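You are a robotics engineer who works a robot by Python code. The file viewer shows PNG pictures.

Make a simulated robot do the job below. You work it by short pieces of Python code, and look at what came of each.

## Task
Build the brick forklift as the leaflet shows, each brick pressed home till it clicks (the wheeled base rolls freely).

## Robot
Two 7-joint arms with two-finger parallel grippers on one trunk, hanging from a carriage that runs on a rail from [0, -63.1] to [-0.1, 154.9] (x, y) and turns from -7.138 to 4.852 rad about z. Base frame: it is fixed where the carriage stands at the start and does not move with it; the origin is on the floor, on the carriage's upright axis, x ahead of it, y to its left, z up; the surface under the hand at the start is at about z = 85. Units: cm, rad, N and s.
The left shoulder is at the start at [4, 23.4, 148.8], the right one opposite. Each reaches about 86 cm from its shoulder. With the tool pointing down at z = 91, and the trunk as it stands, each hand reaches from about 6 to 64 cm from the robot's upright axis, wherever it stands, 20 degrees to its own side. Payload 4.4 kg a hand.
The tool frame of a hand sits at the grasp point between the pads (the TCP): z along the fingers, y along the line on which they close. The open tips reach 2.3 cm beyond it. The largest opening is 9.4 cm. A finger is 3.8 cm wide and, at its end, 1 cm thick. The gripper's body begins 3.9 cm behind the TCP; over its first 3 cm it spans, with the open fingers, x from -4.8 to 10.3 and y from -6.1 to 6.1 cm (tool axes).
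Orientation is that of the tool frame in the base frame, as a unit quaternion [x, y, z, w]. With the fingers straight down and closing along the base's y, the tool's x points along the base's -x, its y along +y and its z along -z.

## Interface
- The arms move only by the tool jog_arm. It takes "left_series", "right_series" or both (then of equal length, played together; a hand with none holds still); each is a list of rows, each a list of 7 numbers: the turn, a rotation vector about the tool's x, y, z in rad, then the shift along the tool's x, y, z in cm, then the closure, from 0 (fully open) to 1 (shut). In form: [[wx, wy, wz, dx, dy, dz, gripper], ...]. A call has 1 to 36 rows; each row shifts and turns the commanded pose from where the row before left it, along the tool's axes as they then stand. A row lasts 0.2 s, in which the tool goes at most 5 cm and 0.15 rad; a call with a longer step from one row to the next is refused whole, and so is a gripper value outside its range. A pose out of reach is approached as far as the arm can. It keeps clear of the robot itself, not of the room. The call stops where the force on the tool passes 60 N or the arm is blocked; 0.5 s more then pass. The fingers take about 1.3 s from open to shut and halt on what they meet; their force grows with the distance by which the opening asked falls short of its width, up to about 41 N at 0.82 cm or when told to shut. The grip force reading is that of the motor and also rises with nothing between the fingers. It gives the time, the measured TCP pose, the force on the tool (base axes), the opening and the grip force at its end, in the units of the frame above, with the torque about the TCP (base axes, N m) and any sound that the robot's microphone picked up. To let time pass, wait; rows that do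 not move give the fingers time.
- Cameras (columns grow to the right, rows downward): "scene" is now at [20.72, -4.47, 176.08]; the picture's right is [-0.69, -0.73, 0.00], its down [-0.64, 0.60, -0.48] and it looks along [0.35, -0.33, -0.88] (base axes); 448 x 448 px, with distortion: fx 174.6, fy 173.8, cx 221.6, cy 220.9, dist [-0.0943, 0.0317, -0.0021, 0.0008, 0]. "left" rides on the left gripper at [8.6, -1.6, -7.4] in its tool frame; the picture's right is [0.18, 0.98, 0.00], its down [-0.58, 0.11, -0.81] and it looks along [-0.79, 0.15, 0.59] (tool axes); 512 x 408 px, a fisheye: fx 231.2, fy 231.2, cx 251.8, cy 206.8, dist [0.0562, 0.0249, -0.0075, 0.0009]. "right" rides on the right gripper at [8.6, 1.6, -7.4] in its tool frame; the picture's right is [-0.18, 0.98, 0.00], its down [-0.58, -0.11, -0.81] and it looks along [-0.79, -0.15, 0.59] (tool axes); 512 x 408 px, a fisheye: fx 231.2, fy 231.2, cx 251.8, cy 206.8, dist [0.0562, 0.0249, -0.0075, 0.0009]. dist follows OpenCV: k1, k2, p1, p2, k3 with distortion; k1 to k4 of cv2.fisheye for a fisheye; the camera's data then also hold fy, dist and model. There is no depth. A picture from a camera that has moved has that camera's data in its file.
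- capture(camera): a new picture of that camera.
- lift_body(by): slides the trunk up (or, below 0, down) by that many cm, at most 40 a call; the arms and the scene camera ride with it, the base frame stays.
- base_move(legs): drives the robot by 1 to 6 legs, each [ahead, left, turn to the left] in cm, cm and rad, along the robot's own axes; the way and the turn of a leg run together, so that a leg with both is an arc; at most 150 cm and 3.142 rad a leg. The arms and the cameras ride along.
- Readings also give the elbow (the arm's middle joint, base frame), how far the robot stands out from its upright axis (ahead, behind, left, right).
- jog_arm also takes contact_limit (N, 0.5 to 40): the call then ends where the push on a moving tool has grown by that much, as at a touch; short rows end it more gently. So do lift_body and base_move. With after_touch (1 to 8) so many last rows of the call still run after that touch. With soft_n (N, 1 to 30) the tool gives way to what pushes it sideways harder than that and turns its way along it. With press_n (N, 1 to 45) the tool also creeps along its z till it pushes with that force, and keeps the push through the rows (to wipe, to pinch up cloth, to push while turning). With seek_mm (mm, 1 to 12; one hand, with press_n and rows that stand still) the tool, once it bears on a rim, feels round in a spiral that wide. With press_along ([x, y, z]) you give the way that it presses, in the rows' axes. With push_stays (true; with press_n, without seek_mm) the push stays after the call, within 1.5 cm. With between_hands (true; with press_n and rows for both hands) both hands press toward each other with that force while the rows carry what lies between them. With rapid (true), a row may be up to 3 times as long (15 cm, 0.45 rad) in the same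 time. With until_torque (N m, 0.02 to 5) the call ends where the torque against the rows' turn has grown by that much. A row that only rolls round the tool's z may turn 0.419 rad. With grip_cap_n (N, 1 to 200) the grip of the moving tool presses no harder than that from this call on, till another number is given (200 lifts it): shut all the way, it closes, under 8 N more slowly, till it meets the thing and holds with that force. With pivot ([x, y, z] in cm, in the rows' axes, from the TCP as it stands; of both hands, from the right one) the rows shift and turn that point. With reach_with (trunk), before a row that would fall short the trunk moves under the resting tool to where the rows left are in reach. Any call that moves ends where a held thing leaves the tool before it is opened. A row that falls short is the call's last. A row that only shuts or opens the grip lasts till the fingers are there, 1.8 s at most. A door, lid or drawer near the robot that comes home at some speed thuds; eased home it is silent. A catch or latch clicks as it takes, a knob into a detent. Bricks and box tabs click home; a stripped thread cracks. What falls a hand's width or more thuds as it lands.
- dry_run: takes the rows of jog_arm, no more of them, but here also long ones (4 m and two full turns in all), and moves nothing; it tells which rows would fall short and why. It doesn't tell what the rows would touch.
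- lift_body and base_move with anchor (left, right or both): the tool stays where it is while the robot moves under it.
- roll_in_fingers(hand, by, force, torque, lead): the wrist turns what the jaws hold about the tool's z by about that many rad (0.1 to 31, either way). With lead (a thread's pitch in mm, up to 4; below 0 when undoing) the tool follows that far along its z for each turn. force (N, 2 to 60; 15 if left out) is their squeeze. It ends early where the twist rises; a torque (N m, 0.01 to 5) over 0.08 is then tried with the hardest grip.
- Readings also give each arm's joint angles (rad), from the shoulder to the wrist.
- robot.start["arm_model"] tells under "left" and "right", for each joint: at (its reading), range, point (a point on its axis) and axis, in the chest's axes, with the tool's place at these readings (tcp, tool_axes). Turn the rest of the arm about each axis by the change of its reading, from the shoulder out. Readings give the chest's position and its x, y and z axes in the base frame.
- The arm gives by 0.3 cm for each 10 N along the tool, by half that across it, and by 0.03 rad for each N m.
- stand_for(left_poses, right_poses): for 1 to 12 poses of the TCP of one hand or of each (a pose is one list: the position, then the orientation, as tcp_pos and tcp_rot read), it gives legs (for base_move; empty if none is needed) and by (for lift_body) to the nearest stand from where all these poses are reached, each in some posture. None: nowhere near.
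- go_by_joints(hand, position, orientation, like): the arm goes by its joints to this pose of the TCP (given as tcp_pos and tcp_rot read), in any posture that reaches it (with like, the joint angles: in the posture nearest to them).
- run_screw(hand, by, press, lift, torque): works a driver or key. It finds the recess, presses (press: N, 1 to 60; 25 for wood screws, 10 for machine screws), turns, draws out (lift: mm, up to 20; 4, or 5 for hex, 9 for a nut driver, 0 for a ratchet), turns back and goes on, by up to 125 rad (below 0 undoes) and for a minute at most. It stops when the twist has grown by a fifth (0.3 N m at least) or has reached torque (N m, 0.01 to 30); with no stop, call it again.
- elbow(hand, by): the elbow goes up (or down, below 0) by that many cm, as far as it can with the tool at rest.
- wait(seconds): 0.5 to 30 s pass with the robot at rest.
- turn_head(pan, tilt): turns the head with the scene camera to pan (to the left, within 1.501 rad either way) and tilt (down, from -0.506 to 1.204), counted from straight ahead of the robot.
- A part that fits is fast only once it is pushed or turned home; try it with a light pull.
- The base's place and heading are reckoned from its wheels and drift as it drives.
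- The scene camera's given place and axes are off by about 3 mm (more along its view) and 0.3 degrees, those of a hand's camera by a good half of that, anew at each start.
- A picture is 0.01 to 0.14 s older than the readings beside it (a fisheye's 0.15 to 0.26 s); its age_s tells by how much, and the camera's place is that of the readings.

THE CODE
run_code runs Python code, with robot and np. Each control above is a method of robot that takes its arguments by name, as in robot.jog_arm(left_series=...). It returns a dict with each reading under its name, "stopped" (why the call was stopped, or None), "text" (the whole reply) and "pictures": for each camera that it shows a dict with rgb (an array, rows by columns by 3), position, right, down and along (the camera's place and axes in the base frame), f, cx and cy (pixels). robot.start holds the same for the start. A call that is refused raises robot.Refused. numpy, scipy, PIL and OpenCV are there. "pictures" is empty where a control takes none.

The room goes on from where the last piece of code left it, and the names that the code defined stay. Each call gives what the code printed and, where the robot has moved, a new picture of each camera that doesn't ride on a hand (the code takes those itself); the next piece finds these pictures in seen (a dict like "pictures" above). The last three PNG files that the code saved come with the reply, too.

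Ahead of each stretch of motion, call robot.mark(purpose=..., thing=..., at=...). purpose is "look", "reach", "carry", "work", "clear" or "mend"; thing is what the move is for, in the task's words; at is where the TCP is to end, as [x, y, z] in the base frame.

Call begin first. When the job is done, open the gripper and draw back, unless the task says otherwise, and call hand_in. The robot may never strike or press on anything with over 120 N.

Request:
begin()

```text
The code runs in /workdir/runs/start0.
clock: 0.0
left_tcp_pos: [47.56, -0.25, 114.18]
left_tcp_rot: [0.0, 1.0, -0.001, 0.001]
left_wrist_force: [-0.8, -0.7, -0.7]
left_torque: [-0.01, 0.01, 0.01]
left_opening: 9.4
left_grasp_force: 0.0
left_joint angles: [0.723, 0.141, -0.963, 1.621, 0.693, -1.906, 1.051]
left_elbow: [29.8, 26.12, 122.06]
right_tcp_pos: [34.73, -40.51, 114.24]
right_tcp_rot: [-0.001, 1.0, -0.001, 0.0]
right_wrist_force: [0.7, -0.1, 1.0]
right_torque: [0.01, 0.0, -0.01]
right_opening: 9.42
right_grasp_force: 0.1
right_joint angles: [0.145, 1.276, -0.539, 2.129, 1.114, -1.415, 0.695]
right_elbow: [8.42, -58.68, 136.9]
trunk travel left (down, up): [-62.5, 14.5]
robot x, y, heading: [0.18, 0.02, 0.002]
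stands out: [52.8, 9.4, 33.4, 66.8]
chest position: [-0.12, -0.02, 148.93]
chest axes: [[1.0, 0.0, 0.0], [0.0, 1.0, 0.0], [0.0, 0.0, 1.0]]
head pan, tilt: [-0.759, 1.072]
at 0 s; pictures: scene
```

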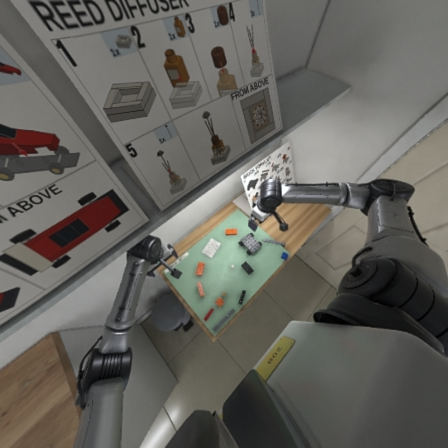

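```python
from PIL import Image
import cv2, os
print(robot.start.keys())
def save(p,name,scale=2):
    im=Image.fromarray(p['rgb'])
    im=im.resize((im.width*scale,im.height*scale),Image.LANCZOS)
    im.save(name)
P={}
for c in ['scene','left','right']:
    r=robot.capture(camera=c)
    p=r['pictures'][c]
    P[c]=p
    print(c,{k:v for k,v in p.items() if k!='rgb'})
    save(p,c+'.png',3 if c=='scene' else 2)
print(r['text'])
print(robot.start['arm_model'])
```

```text
dict_keys(['stopped', 'text', 'clock', 'left_tcp_pos', 'left_tcp_rot', 'left_wrist_force', 'left_torque', 'left_opening', 'left_grasp_force', 'left_joint angles', 'left_elbow', 'right_tcp_pos', 'right_tcp_rot', 'right_wrist_force', 'right_torque', 'right_opening', 'right_grasp_force', 'right_joint angles', 'right_elbow', 'trunk travel left (down, up)', 'robot x, y, heading', 'stands out', 'chest position', 'chest axes', 'head pan, tilt', 'pictures', 'arm_model'])
scene {'position': array([ 20.72,  -4.47, 176.08]), 'right': array([-0.6878, -0.7259,  0.    ]), 'down': array([-0.6375,  0.6041, -0.4782]), 'along': array([ 0.3471, -0.3289, -0.8783]), 'f': 174.6, 'cx': 221.6, 'cy': 220.9, 'fy': 173.8, 'dist': array([-0.0943,  0.0317, -0.0021,  0.0008,  0.    ]), 'model': 'radial', 'age_s': 0.023}
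left {'position': array([ 38.88,  -1.66, 121.55]), 'right': array([-1.834e-01,  9.830e-01, -4.000e-04]), 'down': array([0.5805, 0.1087, 0.807 ]), 'along': array([ 0.7933,  0.1478, -0.5906]), 'f': 231.2, 'cx': 251.8, 'cy': 206.8, 'fy': 231.2, 'dist': array([ 0.0562,  0.0249, -0.0075,  0.0009]), 'model': 'fisheye', 'age_s': 0.173}
right {'position': array([ 26.23, -38.94, 121.82]), 'right': array([ 1.837e-01,  9.830e-01, -7.000e-04]), 'down': array([ 0.5812, -0.1081,  0.8065]), 'along': array([ 0.7927, -0.1486, -0.5913]), 'f': 231.2, 'cx': 251.8, 'cy': 206.8, 'fy': 231.2, 'dist': array([ 0.0562,  0.0249, -0.0075,  0.0009]), 'model': 'fisheye', 'age_s': 0.242}
taken
{'left': {'at': [0.72292, 0.14067, -0.9636, 1.62211, 0.6929, -1.9059, 1.05034], 'range': [[-1.15192, 2.96706], [-0.40143, 2.56563], [-2.56563, 2.56563], [0.03491, 2.51327], [-2.86234, 2.86234], [-2.00713, 2.00713], [-3.00197, 3.00197]], 'point': [[4.0, 16.14, 0.0], [4.0, 23.44, 0.0], [11.36, 25.01, -8.34], [30.11, 26.15, -26.89], [37.13, 17.92, -25.74], [47.52, -0.21, -18.46], [47.52, -0.21, -23.96]], 'axis': [[0.0, -1.0, 0.0], [0.7499, 0.0, 0.6616], [-0.655, -0.1403, 0.7425], [-0.5629, -0.5649, -0.6034], [-0.4698, 0.8193, -0.3288], [-0.8675, -0.4974, -0.0001], [0.0, -0.0001, 1.0]], 'slides': [False, False, False, False, False, False, False], 'tcp': [47.52, -0.21, -34.66], 'tool_axes': [[-1.0, -0.0001, 0.0], [-0.0001, 1.0, 0.0001], [0.0, 0.0001, -1.0]]}, 'right': {'at': [0.14521, 1.27636, -0.53913, 2.1293, 1.11352, -1.41599, 0.69482], 'range': [[-1.15192, 2.96706], [-0.40143, 2.56563], [-2.56563, 2.56563], [0.03491, 2.51327], [-2.86234, 2.86234], [-2.00713, 2.00713], [-3.00197, 3.00197]], 'point': [[4.0, -16.14, 0.0], [4.0, -23.43, 0.0], [4.47, -34.19, -3.22], [8.45, -58.81, -11.89], [17.98, -54.5, -14.86], [34.76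, -40.48, -18.29], [34.76, -40.48, -23.79]], 'axis': [[0.0, -1.0, 0.0], [-0.9895, 0.0, -0.1446], [0.042, -0.9569, -0.2872], [0.3892, -0.2491, 0.8868], [0.7581, 0.6335, -0.1548], [0.6413, -0.7673, 0.0009], [0.0001, -0.001, -1.0]], 'slides': [False, False, False, False, False, False, False], 'tcp': [34.76, -40.49, -34.49], 'tool_axes': [[-1.0, -0.0013, -0.0001], [-0.0013, 1.0, -0.001], [0.0001, -0.001, -1.0]]}}
at 0 s; pictures: scene.png, left.png, right.png
```

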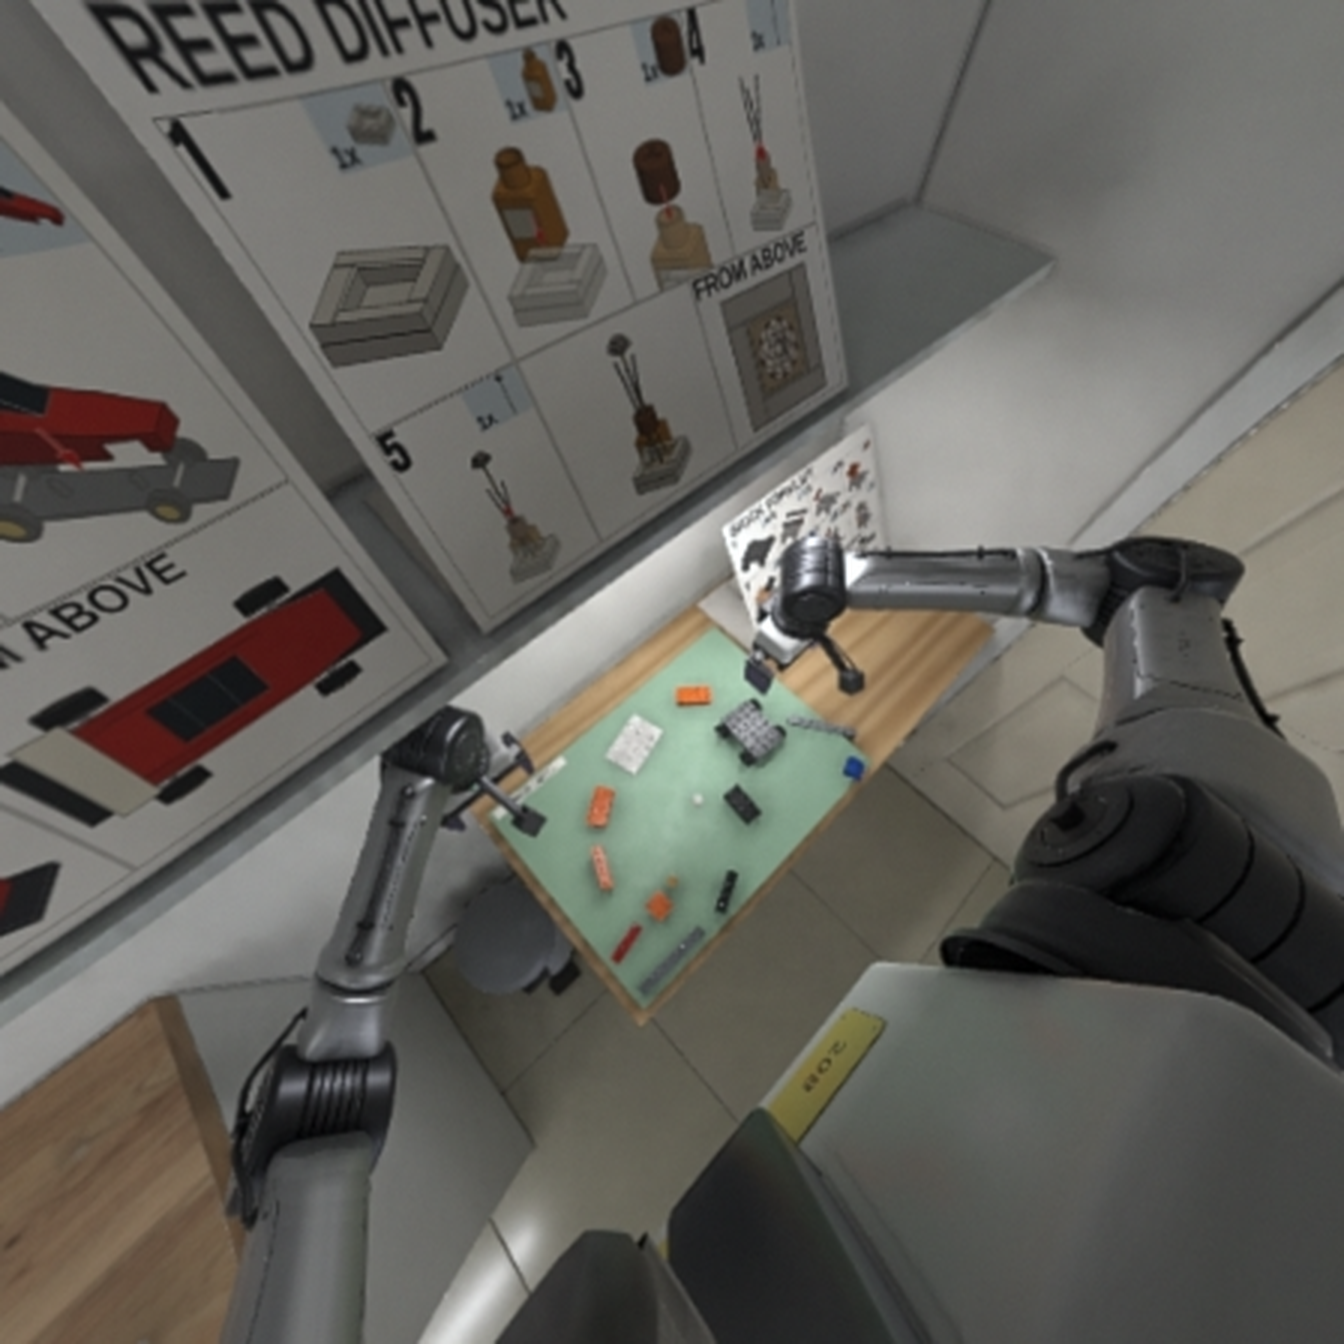

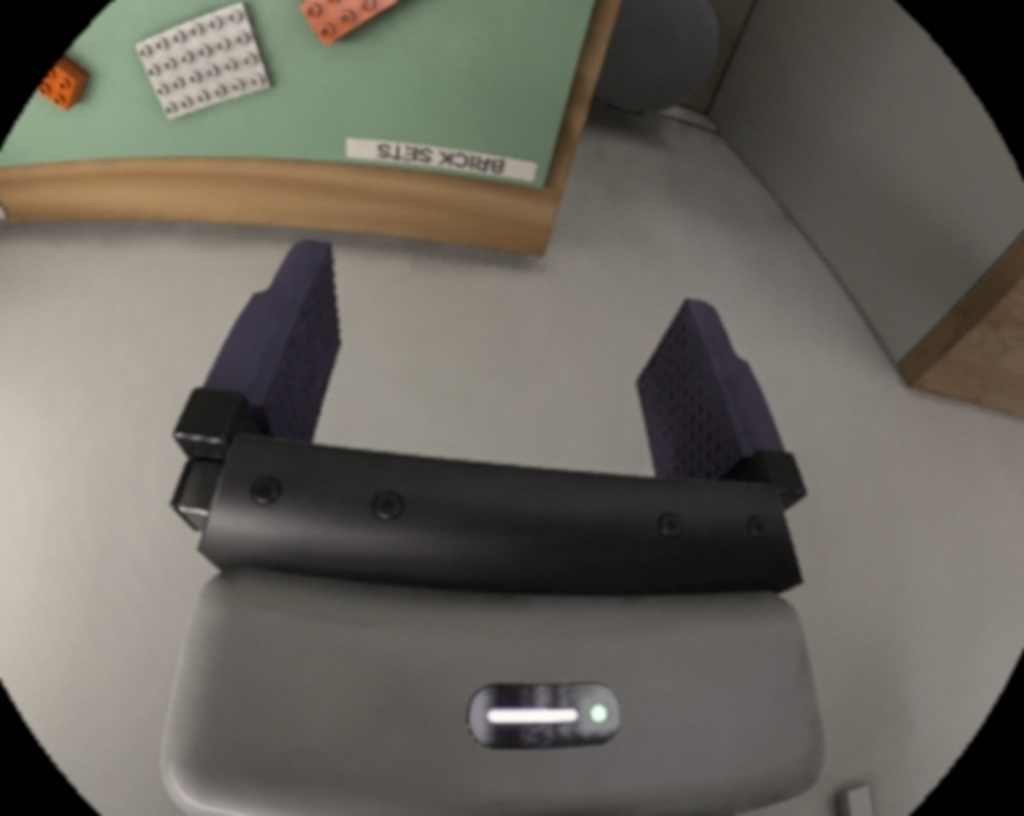

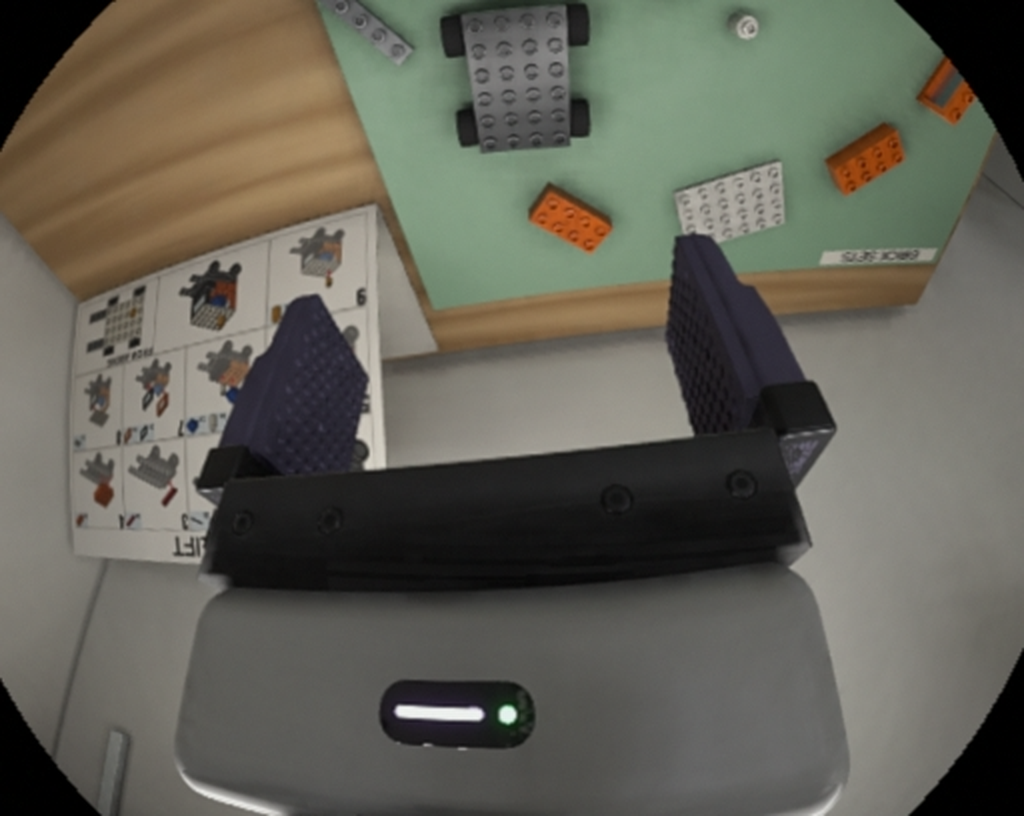

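```python
from scipy.spatial.transform import Rotation as Rot
def camR(p):
    R=np.stack([p['right'],p['down'],p['along']],0)
    u,s,vt=np.linalg.svd(R); return u@vt
def proj(p,X):
    X=np.asarray(X,float); sh=X.shape[:-1]
    c=(X.reshape(-1,3)-p['position'])@camR(p).T
    if p['model']=='fisheye':
        r=np.hypot(c[:,0],c[:,1]); th=np.arctan2(r,c[:,2]); k=p['dist']
        td=th*(1+k[0]*th**2+k[1]*th**4+k[2]*th**6+k[3]*th**8)
        s=td/np.maximum(r,1e-9)
        u=p['f']*c[:,0]*s+p['cx']; v=p['fy']*c[:,1]*s+p['cy']
    else:
        x=c[:,0]/c[:,2]; y=c[:,1]/c[:,2]; k1,k2,p1,p2,k3=p['dist']; r2=x*x+y*y
        d=1+k1*r2+k2*r2**2+k3*r2**3
        xd=x*d+2*p1*x*y+p2*(r2+2*x*x); yd=y*d+p1*(r2+2*y*y)+2*p2*x*y
        u=p['f']*xd+p['cx']; v=p['fy']*yd+p['cy']
        u=np.where(c[:,2]>0.01,u,-1e4)
    return np.stack([u,v],-1).reshape(sh+(2,))
def ray(p,uv):
    uv=np.asarray(uv,float).reshape(-1,2)
    x=(uv[:,0]-p['cx'])/p['f']; y=(uv[:,1]-p['cy'])/p['fy']
    if p['model']=='fisheye':
        td=np.hypot(x,y); th=td.copy(); k=p['dist']
        for i in range(30):
            f=th*(1+k[0]*th**2+k[1]*th**4+k[2]*th**6+k[3]*th**8)-td
            df=1+3*k[0]*th**2+5*k[1]*th**4+7*k[2]*th**6+9*k[3]*th**8
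            th-=f/df
        s=np.sin(th)/np.maximum(td,1e-9)
        c=np.stack([x*s,y*s,np.cos(th)],-1)
    else:
        K=np.array([[p['f'],0,p['cx']],[0,p['fy'],p['cy']],[0,0,1]])
        n=cv2.undistortPointsIter(uv.reshape(-1,1,2),K,p['dist'],None,None,(3,100,1e-9)).reshape(-1,2)
        c=np.c_[n,np.ones(len(n))]; c/=np.linalg.norm(c,axis=1,keepdims=True)
    return c@camR(p)
def onz(p,uv,z):
    d=ray(p,uv); t=(z-p['position'][2])/d[:,2]
    return p['position']+d*t[:,None]
def tri(obs):
    A=np.zeros((3,3));b=np.zeros(3)
    for p,uv in obs:
        d=ray(p,uv)[0]; M=np.eye(3)-np.outer(d,d); A+=M;b+=M@p['position']
    X=np.linalg.solve(A,b)
    return X,[np.round(proj(p,X)-np.array(uv),1) for p,uv in obs]
def sample(p,X,interp=cv2.INTER_CUBIC):
    uv=proj(p,X).astype(np.float32)
    return cv2.remap(p['rgb'],uv[...,0],uv[...,1],interp)
def top(p,z,x0,x1,y0,y1,ppc=20,name=None,grid=5):
    # picture up = +x, picture right = -y
    xs=x1-(np.arange(int((x1-x0)*ppc))+.5)/ppc; ys=y1-(np.arange(int((y1-y0)*ppc))+.5)/ppc
    Xg,Yg=np.meshgrid(xs,ys,indexing='ij')
    im=sample(p,np.stack([Xg,Yg,np.full_like(Xg,z)],-1)).copy()
    if grid:
        for x in np.arange(np.ceil(x0/grid)*grid,x1,grid):
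            v=int((x1-x)*ppc); cv2.line(im,(0,v),(12,v),(255,255,0),1); cv2.putText(im,'%g'%x,(14,v+4),0,0.45,(255,255,0),1)
            for y in np.arange(np.ceil(y0/grid)*grid,y1,grid):
                u=int((y1-y)*ppc); cv2.drawMarker(im,(u,v),(255,255,0),cv2.MARKER_CROSS,5,1)
        for y in np.arange(np.ceil(y0/grid)*grid,y1,grid):
            u=int((y1-y)*ppc); cv2.line(im,(u,0),(u,12),(255,255,0),1); cv2.putText(im,'%g'%y,(u-10,26),0,0.45,(255,255,0),1)
    if name: Image.fromarray(im).save(name)
    return im
# table height from common points
print(tri([(P['left'],(546/2,187/2)),(P['right'],(936/2,263/2))]))
print(tri([(P['left'],(543/2,255/2)),(P['right'],(917/2,303/2))]))
print(tri([(P['left'],(170/2,119/2)),(P['scene'],(638/3,712/3))]))
print(tri([(P['right'],(433/2,308/2)),(P['scene'],(713/3,626/3))]))
print(tri([(P['right'],(743/2,25/2)),(P['scene'],(698/3,798/3))]))
top(P['scene'],85,10,65,-70,5,16,'t1.png');top(P['right'],85,10,65,-70,5,16,'t2.png');
im=Image.fromarray(P['scene']['rgb'][130:350,150:340]).resize((190*6,220*6),Image.BICUBIC);im.save('t3.png')
```

```text
(array([55.61629473,  4.98575115, 85.49925758]), [array([-0.1,  0.2]), array([ 0.1, -0.2])])
(array([62.93359771,  6.63880831, 84.45181033]), [array([ 0.2, -0.4]), array([-0.1,  0.3])])
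(array([ 52.881173  , -27.85396846,  83.97707103]), [array([-0. , -0.3]), array([-0.1, -0.1])])
(array([ 56.50588818, -52.21900653,  84.2148523 ]), [array([ 0.2, -0.2]), array([ 0. , -0.1])])
(array([ 32.50050205, -23.69016084,  87.15149688]), [array([-0.1,  2.2]), array([0.4, 0.5])])
at 0 s; pictures: t1.png, t2.png, t3.png
```

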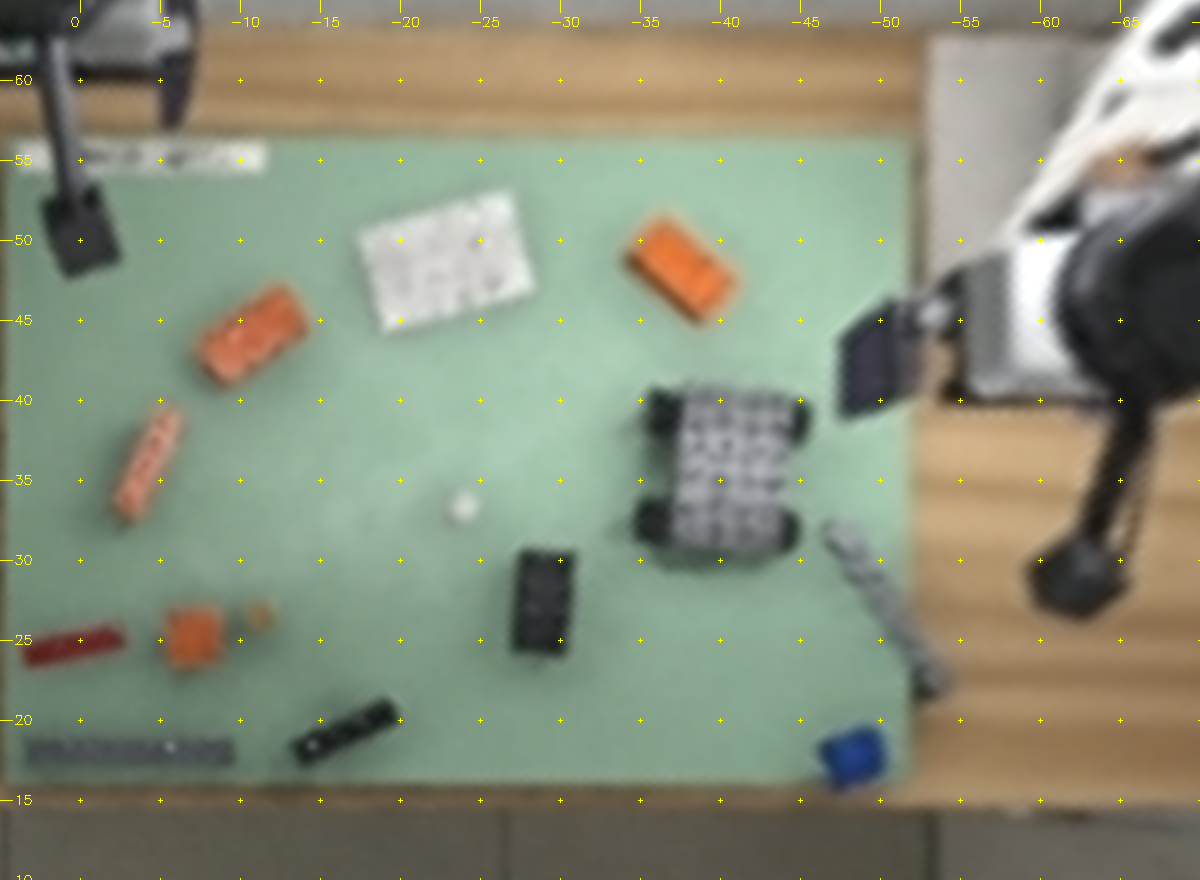

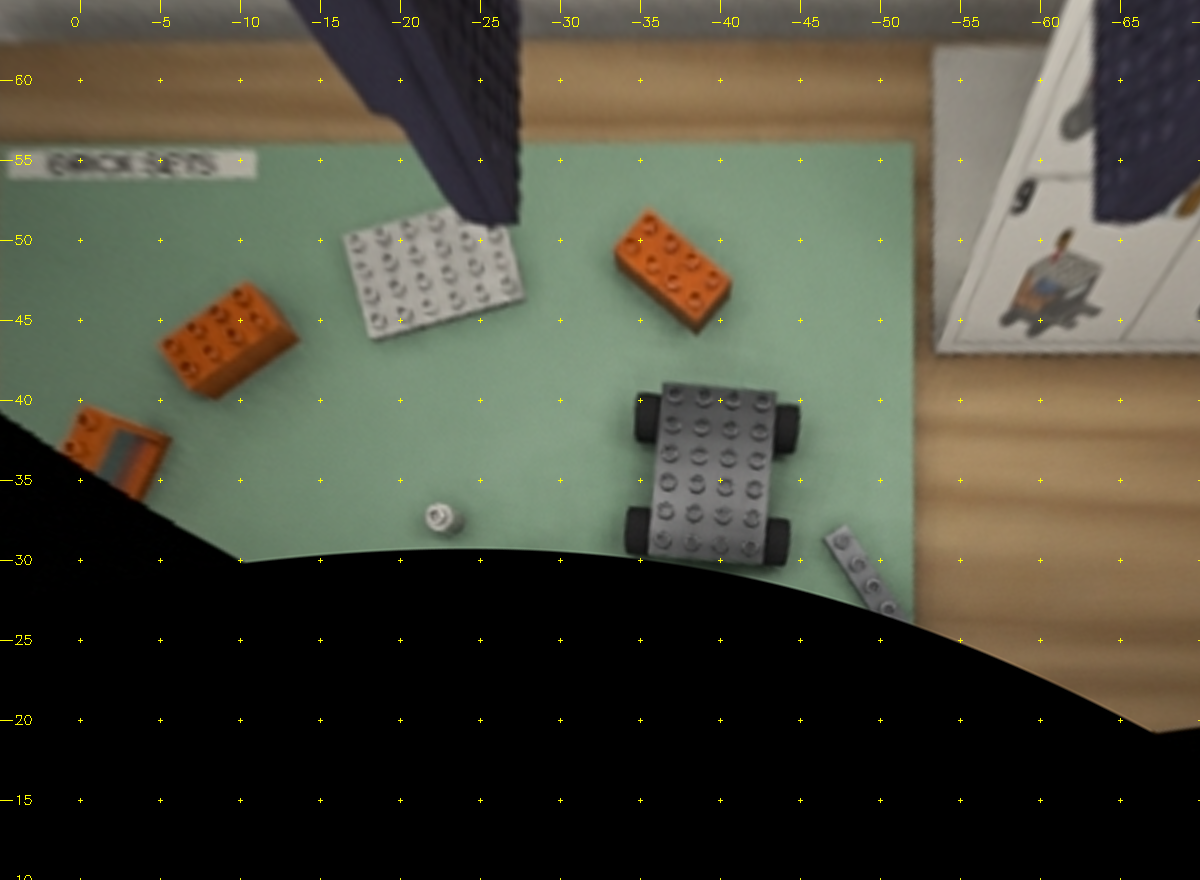

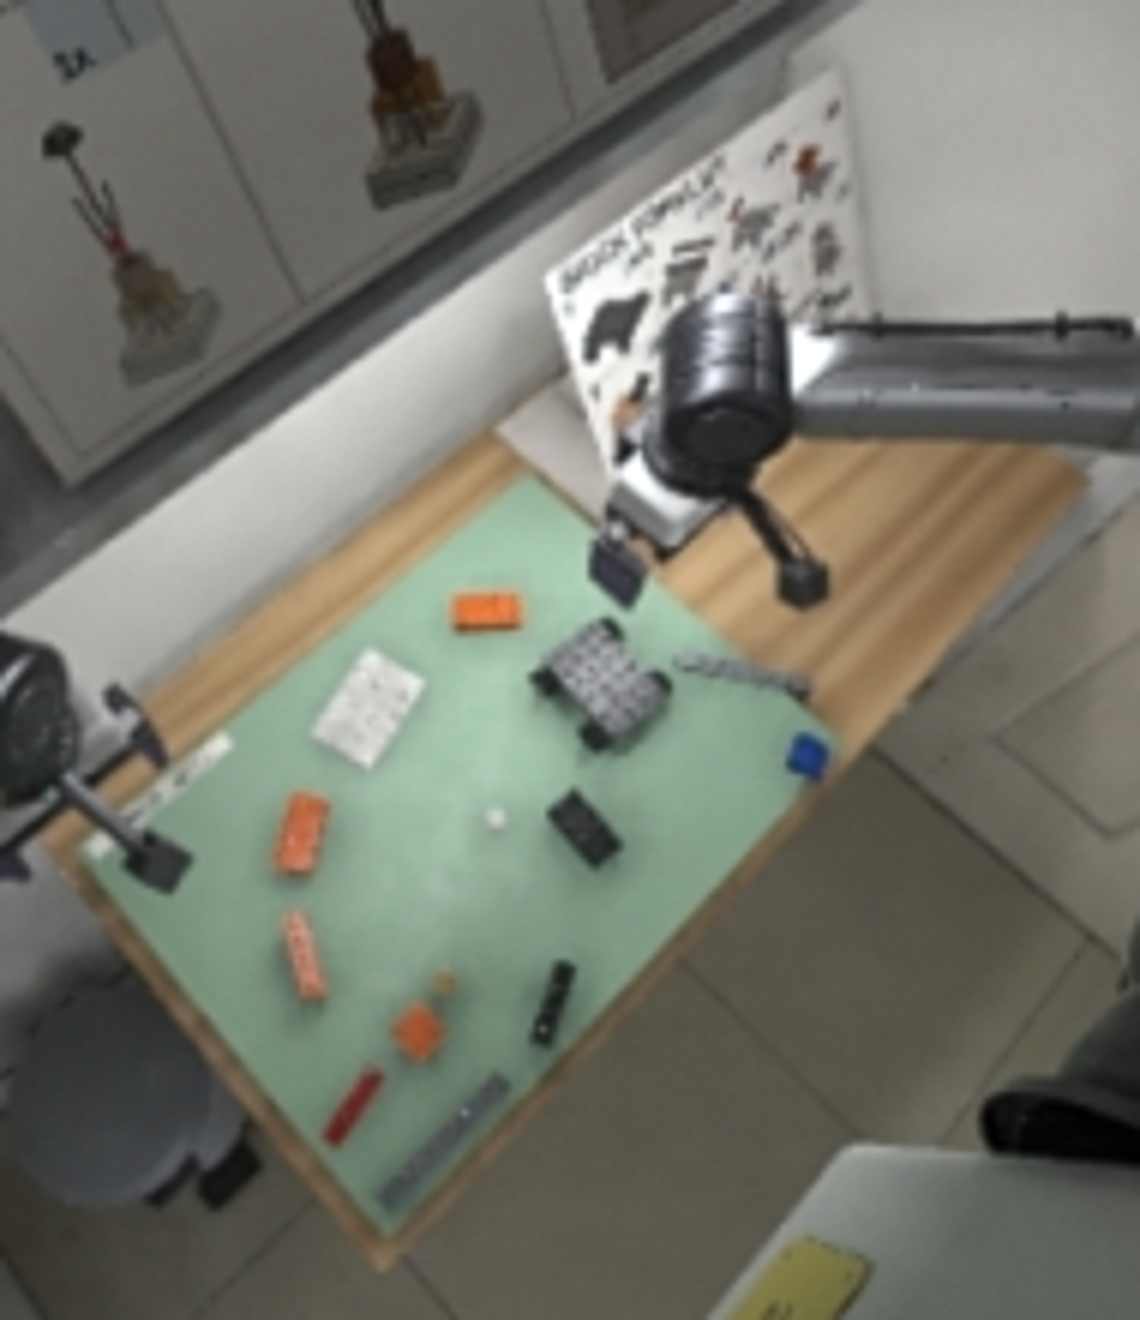

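```python
TR,e=tri([(P['right'],(73/2,555/2)),(P['scene'],(838/6+150-.5,68/6+130-.5))]);print(TR,e)
print(onz(P['right'],[(78/2,300/2),(377/2,204/2)],85))
def planeview(p,O,U,V,w,h,ppc=25,name=None):
    us=(np.arange(int(w*ppc))+.5)/ppc; vs=(np.arange(int(h*ppc))+.5)/ppc
    Vg,Ug=np.meshgrid(vs,us,indexing='ij')
    X=np.array(O)+Ug[...,None]*np.array(U)+Vg[...,None]*np.array(V)
    im=sample(p,X)
    if name: Image.fromarray(im).save(name)
    return im
BL=np.array([43,-53.5,85.]); TLc=np.array([TR[0],-53.5,TR[2]])
V=(BL-TLc); H=np.linalg.norm(V); V/=H; print(H,V)
planeview(P['right'],TLc-V*1+[0,1,0],[0,-1,0],V,50,H+2,25,'l1.png');
planeview(P['scene'],TLc-V*1+[0,1,0],[0,-1,0],V,50,H+2,25,'l2.png');
```

```text
[ 57.48312822 -93.9146308  111.78430511] [array([1.5, 0.2]), array([ 0.6, -0. ])]
[[ 42.63881703 -95.54302096  85.        ]
 [ 43.123835   -53.37746396  85.        ]]
30.44930217601452 [-0.4756473   0.         -0.87963609]
at 0 s; pictures: l1.png, l2.png
```

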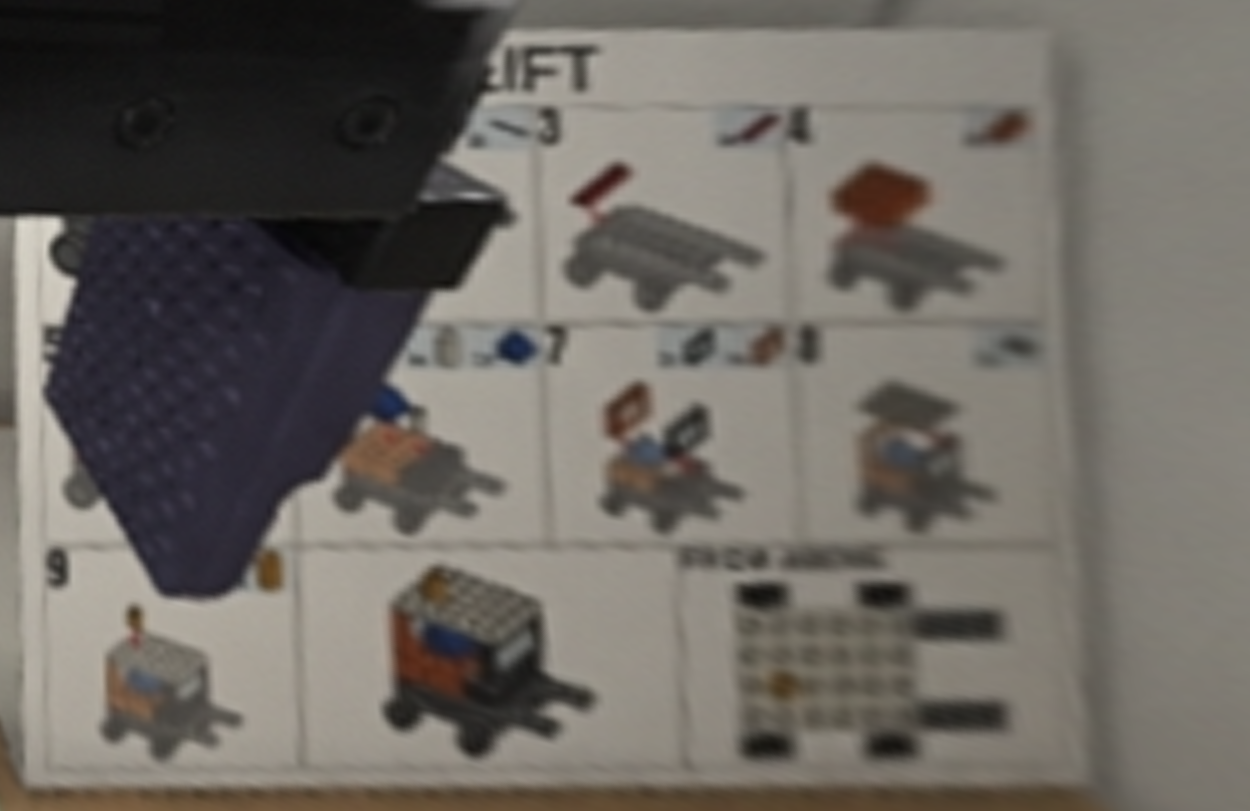

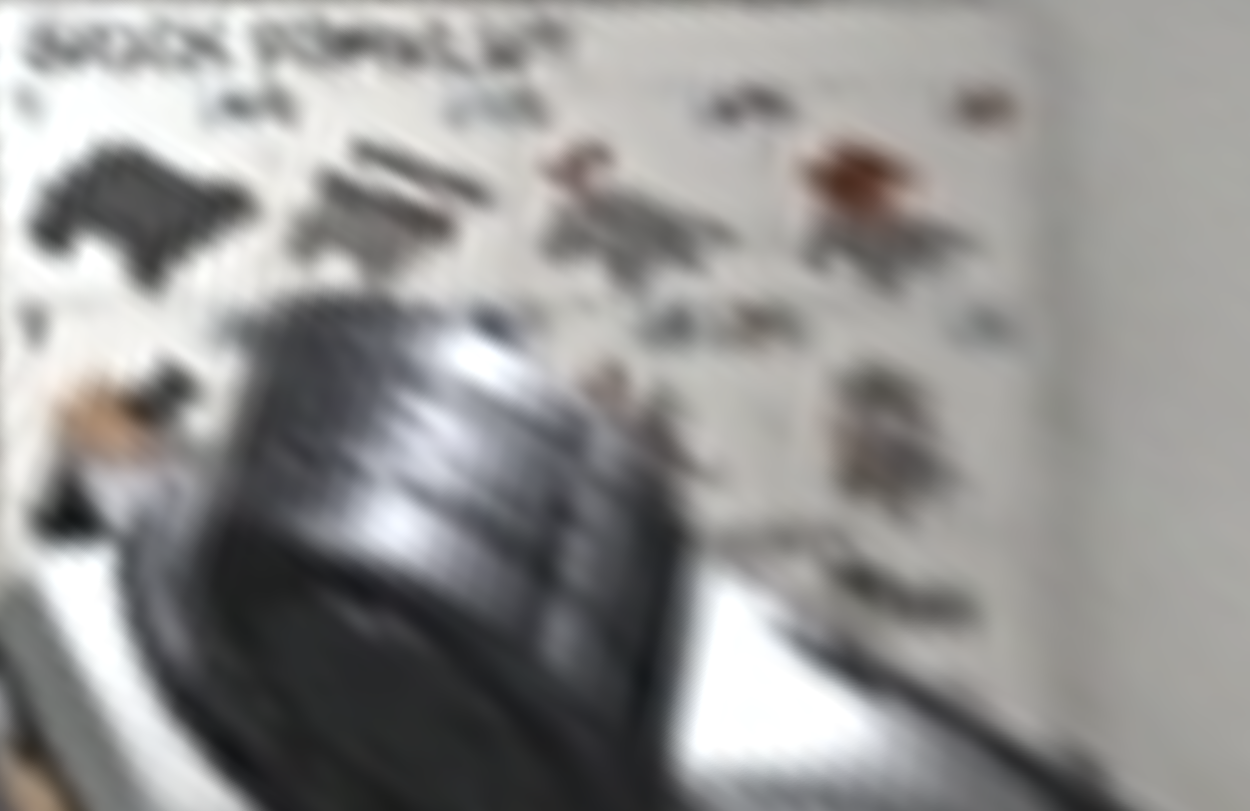

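```python
def onx(p,uv,x):
    d=ray(p,uv); t=(x-p['position'][0])/d[:,0]
    return p['position']+d*t[:,None]
b=onx(P['scene'],[(918/3,205/3),(830/3,240/3)],62.7);print('shelf back',b)
print('shelf front',onz(P['scene'],[(1055/3,262/3),(700/3,510/3),(400/3,720/3),(30/3,985/3)],b[0,2]))
print('table',onz(P['scene'],[(643/3,1023/3),(993/3,628/3)],85))
S=dict(robot.start)
def upd(r):
    global S
    for k,v in r.items():
        if k not in('pictures',): S[k]=v
    return r
def pose(h):
    return np.array(S[h+'_tcp_pos'],float),Rot.from_quat(S[h+'_tcp_rot'])
R0=Rot.from_quat([0,1,0,0])
def Rdown(yaw=0,pitch=0,roll=0):
    # yaw about base z (deg); pitch>0 tips the fingers toward the hand's forward (-x tool)
    return Rot.from_euler('z',yaw,degrees=True)*Rot.from_euler('y',-pitch,degrees=True)*Rot.from_euler('x',roll,degrees=True)*R0
from scipy.interpolate import PchipInterpolator
def path(p0,Rs,wps,vmax=4.0,wmax=0.13,nmin=2,n=None):
    # wps: list of (pos,Rot); smooth path, eased at both ends
    ps=[np.array(p0,float)]+[np.array(w[0],float) for w in wps]; Rr=[Rs]+[w[1] for w in wps]
    seg=[max(np.linalg.norm(ps[i+1]-ps[i])/vmax,(Rr[i].inv()*Rr[i+1]).magnitude()/wmax,1e-3) for i in range(len(wps))]
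    t=np.r_[0,np.cumsum(seg)]
    rv=np.array([(Rr[0].inv()*r).as_rotvec() for r in Rr])
    fp=PchipInterpolator(t,np.array(ps)); fr=PchipInterpolator(t,rv)
    N=n or max(nmin,int(np.ceil(t[-1]))+1)
    while True:
        w=np.minimum(np.minimum(np.arange(1,N+1),np.arange(N,0,-1))/2.0,1) if N>2 else np.ones(N)
        s=np.cumsum(w)/w.sum()*t[-1]
        out=[(fp(x),Rr[0]*Rot.from_rotvec(fr(x))) for x in s]
        prev=[(ps[0],Rr[0])]+out[:-1]
        ok=all(np.linalg.norm(a[0]-b[0])<=min(vmax*1.15,4.9) and (a[1].inv()*b[1]).magnitude()<=0.147 for a,b in zip(prev,out))
        if ok: return out
        N+=1
def torows(p0,Rs,pts,g):
    rows=[];p,R=np.array(p0,float),Rs
    g=np.broadcast_to(g,(len(pts),))
    for (q,Q),gg in zip(pts,g):
        rows.append(list(map(float,np.r_[(R.inv()*Q).as_rotvec(),R.inv().apply(q-p),gg]))); p,R=q,Q
    return rows
G={'left':0.0,'right':0.0}
def clo(w): return float(np.clip(1-w/9.4,0,1))
def plan(h,wps,g=None,**k):
    p,R=pose(h); pts=path(p,R,wps,**k)
    return torows(p,R,pts,G[h] if g is None else g)
def brief(r,hs=('left','right')):
    print('t',r['clock'],'stopped',r['stopped'])
    for h in hs:
        p,R=pose(h); e=(R*R0.inv()).as_euler('ZYX',degrees=True)
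        print(h,p,'ypr',np.round(e,2),'F',S[h+'_wrist_force'],'T',S[h+'_torque'],'open',S[h+'_opening'],'grip',S[h+'_grasp_force'])
    keys=set(r.keys())
    for l in r['text'].split('\n'):
        if l.split(':')[0] not in keys: print('  >',l)
    for k in r:
        if k not in robot.start: print('  >>',k,r[k])
def jog(rows,show=True,**k):
    r=upd(robot.jog_arm(**{h+'_series':v for h,v in rows.items()},**k))
    for h,v in rows.items(): G[h]=v[-1][6]
    if show: brief(r,list(rows))
    return r
def go(h,wps,g=None,vmax=4.0,wmax=0.13,nmin=2,**k):
    return jog({h:plan(h,wps,g,vmax=vmax,wmax=wmax,nmin=nmin)},**k)
def dry(rows):
    r=robot.dry_run(**{h+'_series':v for h,v in rows.items()}); print(r['text'])
CAM={}
for h in ['left','right']:
    p,R=pose(h); CAM[h]=(R.inv().apply(P[h]['position']-p),R.inv().apply(camR(P[h])))
    print(CAM[h])
def fake(h,p,R):
    d=dict(P[h]); d['position']=np.array(p)+R.apply(CAM[h][0]); a=R.apply(CAM[h][1]); d['right'],d['down'],d['along']=a; return d
LN=np.array([-0.8796,0,0.4756])
def LP(u,v): return TLc+np.array([0,-u,0])+V*v
def viewpose(target,dist,R,h='right'):
    c=target+LN*dist
    return c-R.apply(CAM[h][0])
Rv=Rdown(0,38)
for v,d in [(8.5,21),(17,19)]:
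    p=viewpose(LP(21,v),d,Rv); f=fake('right',p,Rv); print(p,f['position'])
    print(np.round([[proj(f,LP(u,vv)) for u in (1,11,21,31,41)] for vv in (3,12,21,30)]).astype(int).tolist())
pA=viewpose(LP(21,8.5),21,Rv)
dry({'right':plan('right',[(pA,Rv)])})
```

```text
shelf back [[ 62.7        -94.79491617 145.22904823]
 [ 62.7        -73.2280633  146.32534657]]
shelf front [[ 41.12316513 -93.19989903 145.22904823]
 [ 41.16008263 -27.73466814 145.22904823]
 [ 41.62210157  -0.62297658 145.22904823]
 [ 41.72327986  21.63552203 145.22904823]]
table [[ 14.45870175   5.96956695  85.        ]
 [ 14.79469572 -94.92376982  85.        ]]
(array([ 8.66524549, -1.42475451, -7.38451049]), array([[ 0.18343731,  0.98302954, -0.00191603],
       [-0.58212092,  0.10705511, -0.80602385],
       [-0.79214013,  0.1489702 ,  0.59187996]]))
(array([ 8.49685817,  1.57183372, -7.58314183]), array([[-0.18569612,  0.98260639, -0.00127787],
       [-0.58105013, -0.11085728, -0.80628246],
       [-0.79239996, -0.14898102,  0.59152934]]))
[ 46.33279011 -76.07183372 113.55058927] [ 34.96852621 -74.5        114.29499834]
[[[465, 128], [383, 132], [279, 142], [178, 159], [104, 175]], [[471, 38], [380, 32], [263, 41], [153, 68], [76, 100]], [[463, -55], [365, -69], [244, -59], [133, -24], [54, 20]], [[444, -135], [343, -151], [226, -140], [120, -102], [41, -52]]]
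[ 44.0489881  -76.07183372 105.1224825 ] [ 32.6847242  -74.5        105.86689158]
[[[461, 208], [384, 219], [289, 230], [196, 239], [124, 244]], [[479, 128], [392, 132], [279, 143], [169, 161], [92, 178]], [[487, 31], [390, 21], [261, 30], [141, 62], [61, 98]], [[477, -68], [373, -87], [240, -78], [120, -37], [38, 14]]]
every row is in reach
at 0 s; pictures: scene
```

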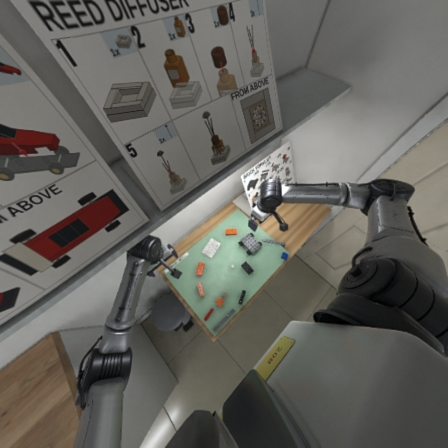

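```python
PICS=[]
def cap(h):
    r=upd(robot.capture(camera=h)); p=r['pictures'][h]
    if h!='scene':
        p['tcp']=pose(h); p['hand']=h; p['open']=S[h+'_opening']
    PICS.append(p); return p
robot.mark(purpose='look',thing='leaflet',at=list(map(float,pA)))
r=go('right',[(pA,Rv)])
print(pA,S['right_elbow'])
a=cap('right'); LA=a
save(a,'a.png')
planeview(a,LP(-1,0),[0,-1,0],V,23,16,60,'l1.png');
planeview(a,LP(20,0),[0,-1,0],V,23,16,60,'l2.png');
```

```text
t 2.7 stopped None
right [ 46.31 -76.17 113.77] ypr [ -0.28 -38.28   0.1 ] F [-1.2, 0.6, -0.3] T [0.03, -0.02, 0.02] open 9.42 grip 0.0
  >> right joints allow a turn about the tool's z of [3.84, -2.269]
[ 46.33279011 -76.07183372 113.55058927] [10.47, -57.78, 135.09]
at 3 s; pictures: scene, a.png, l1.png, l2.png
```

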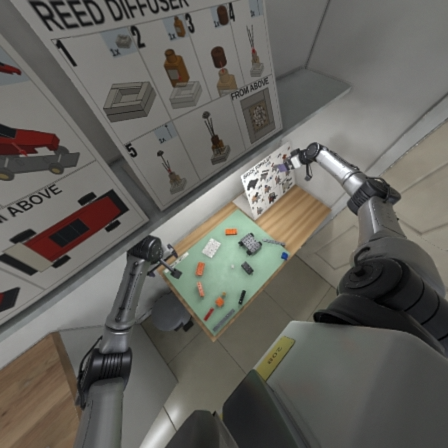

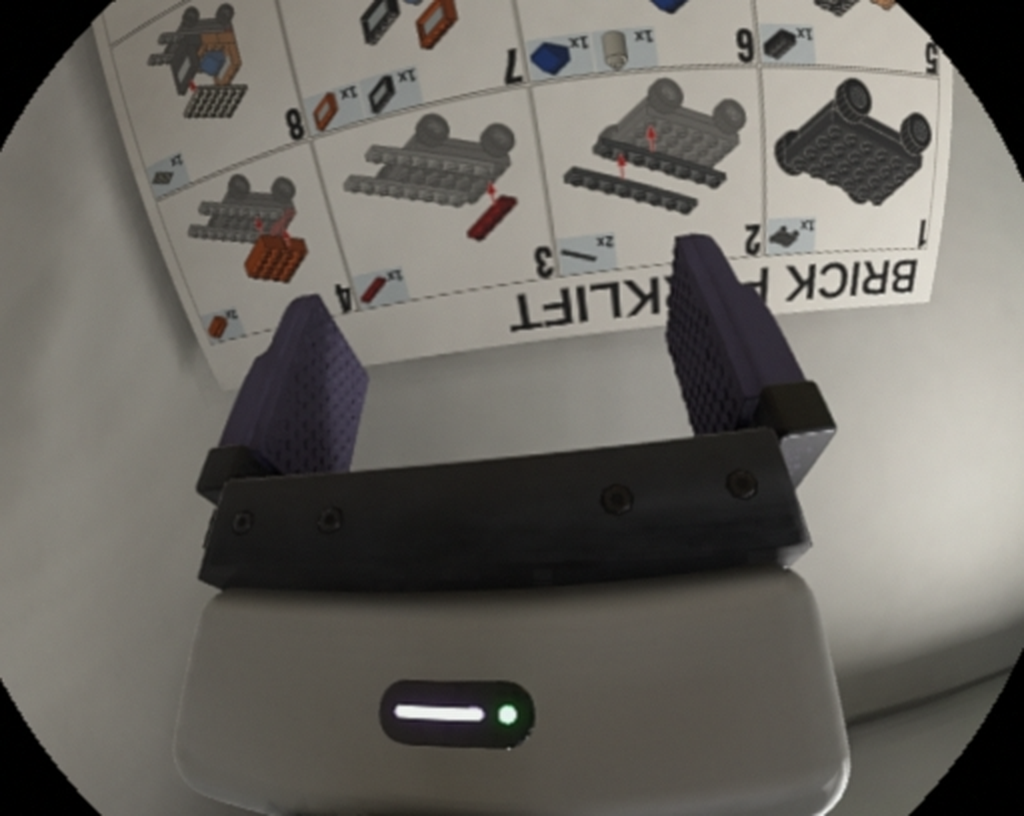

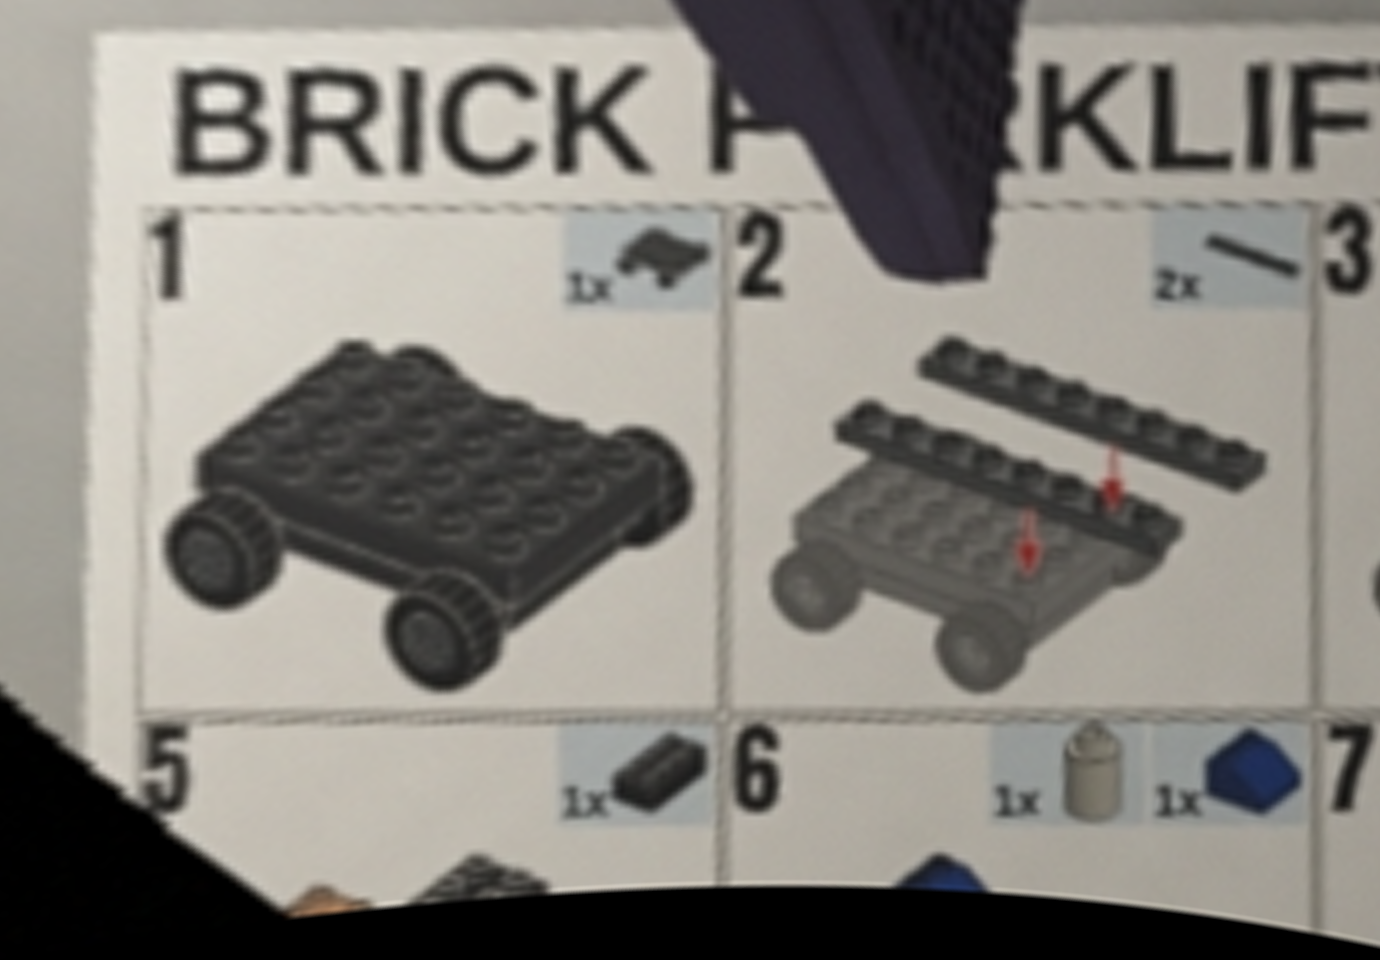

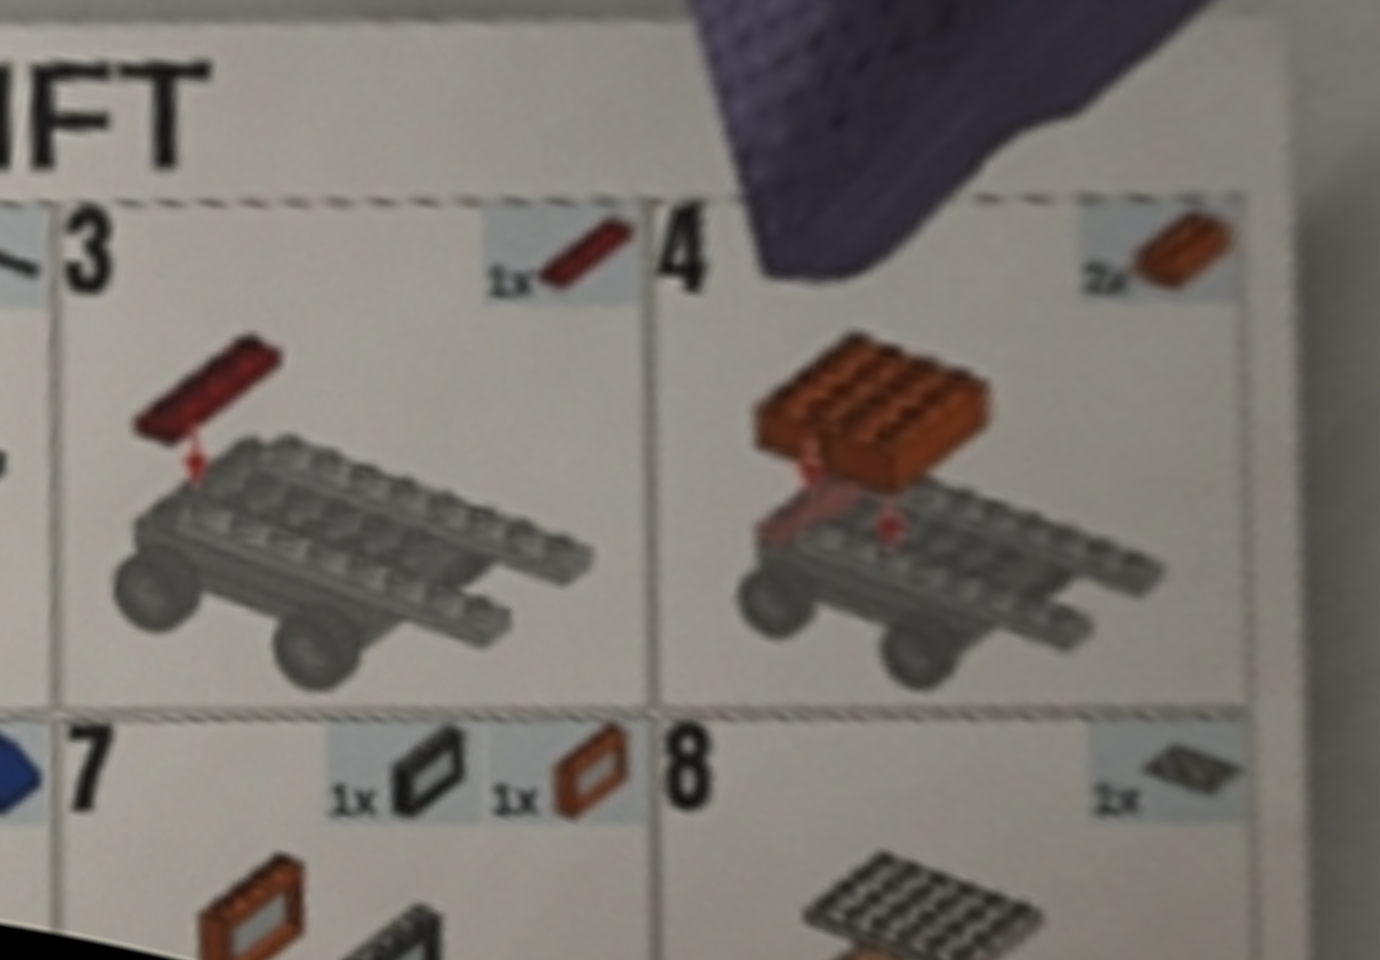

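```python
pB=viewpose(LP(19,18.5),18,Rv)
robot.mark(purpose='look',thing='leaflet',at=list(map(float,pB)))
r=go('right',[(pB,Rv)])
print(pB,S['right_elbow'])
a=cap('right'); LB=a
save(a,'a.png')
planeview(a,LP(-1,10.5),[0,-1,0],V,23,18,60,'l1.png');
planeview(a,LP(18,10.5),[0,-1,0],V,23,18,60,'l2.png');
```

```text
t 4.0 stopped None
right [ 44.24 -73.92 103.22] ypr [  0.32 -37.81  -0.23] F [0.5, 0.5, 0.3] T [-0.04, -0.02, 0.0] open 9.42 grip 0.1
  >> right joints allow a turn about the tool's z of [4.014, -1.92]
[ 44.21511715 -74.07183372 103.32742837] [11.57, -55.09, 129.18]
at 4 s; pictures: scene, a.png, l1.png, l2.png
```

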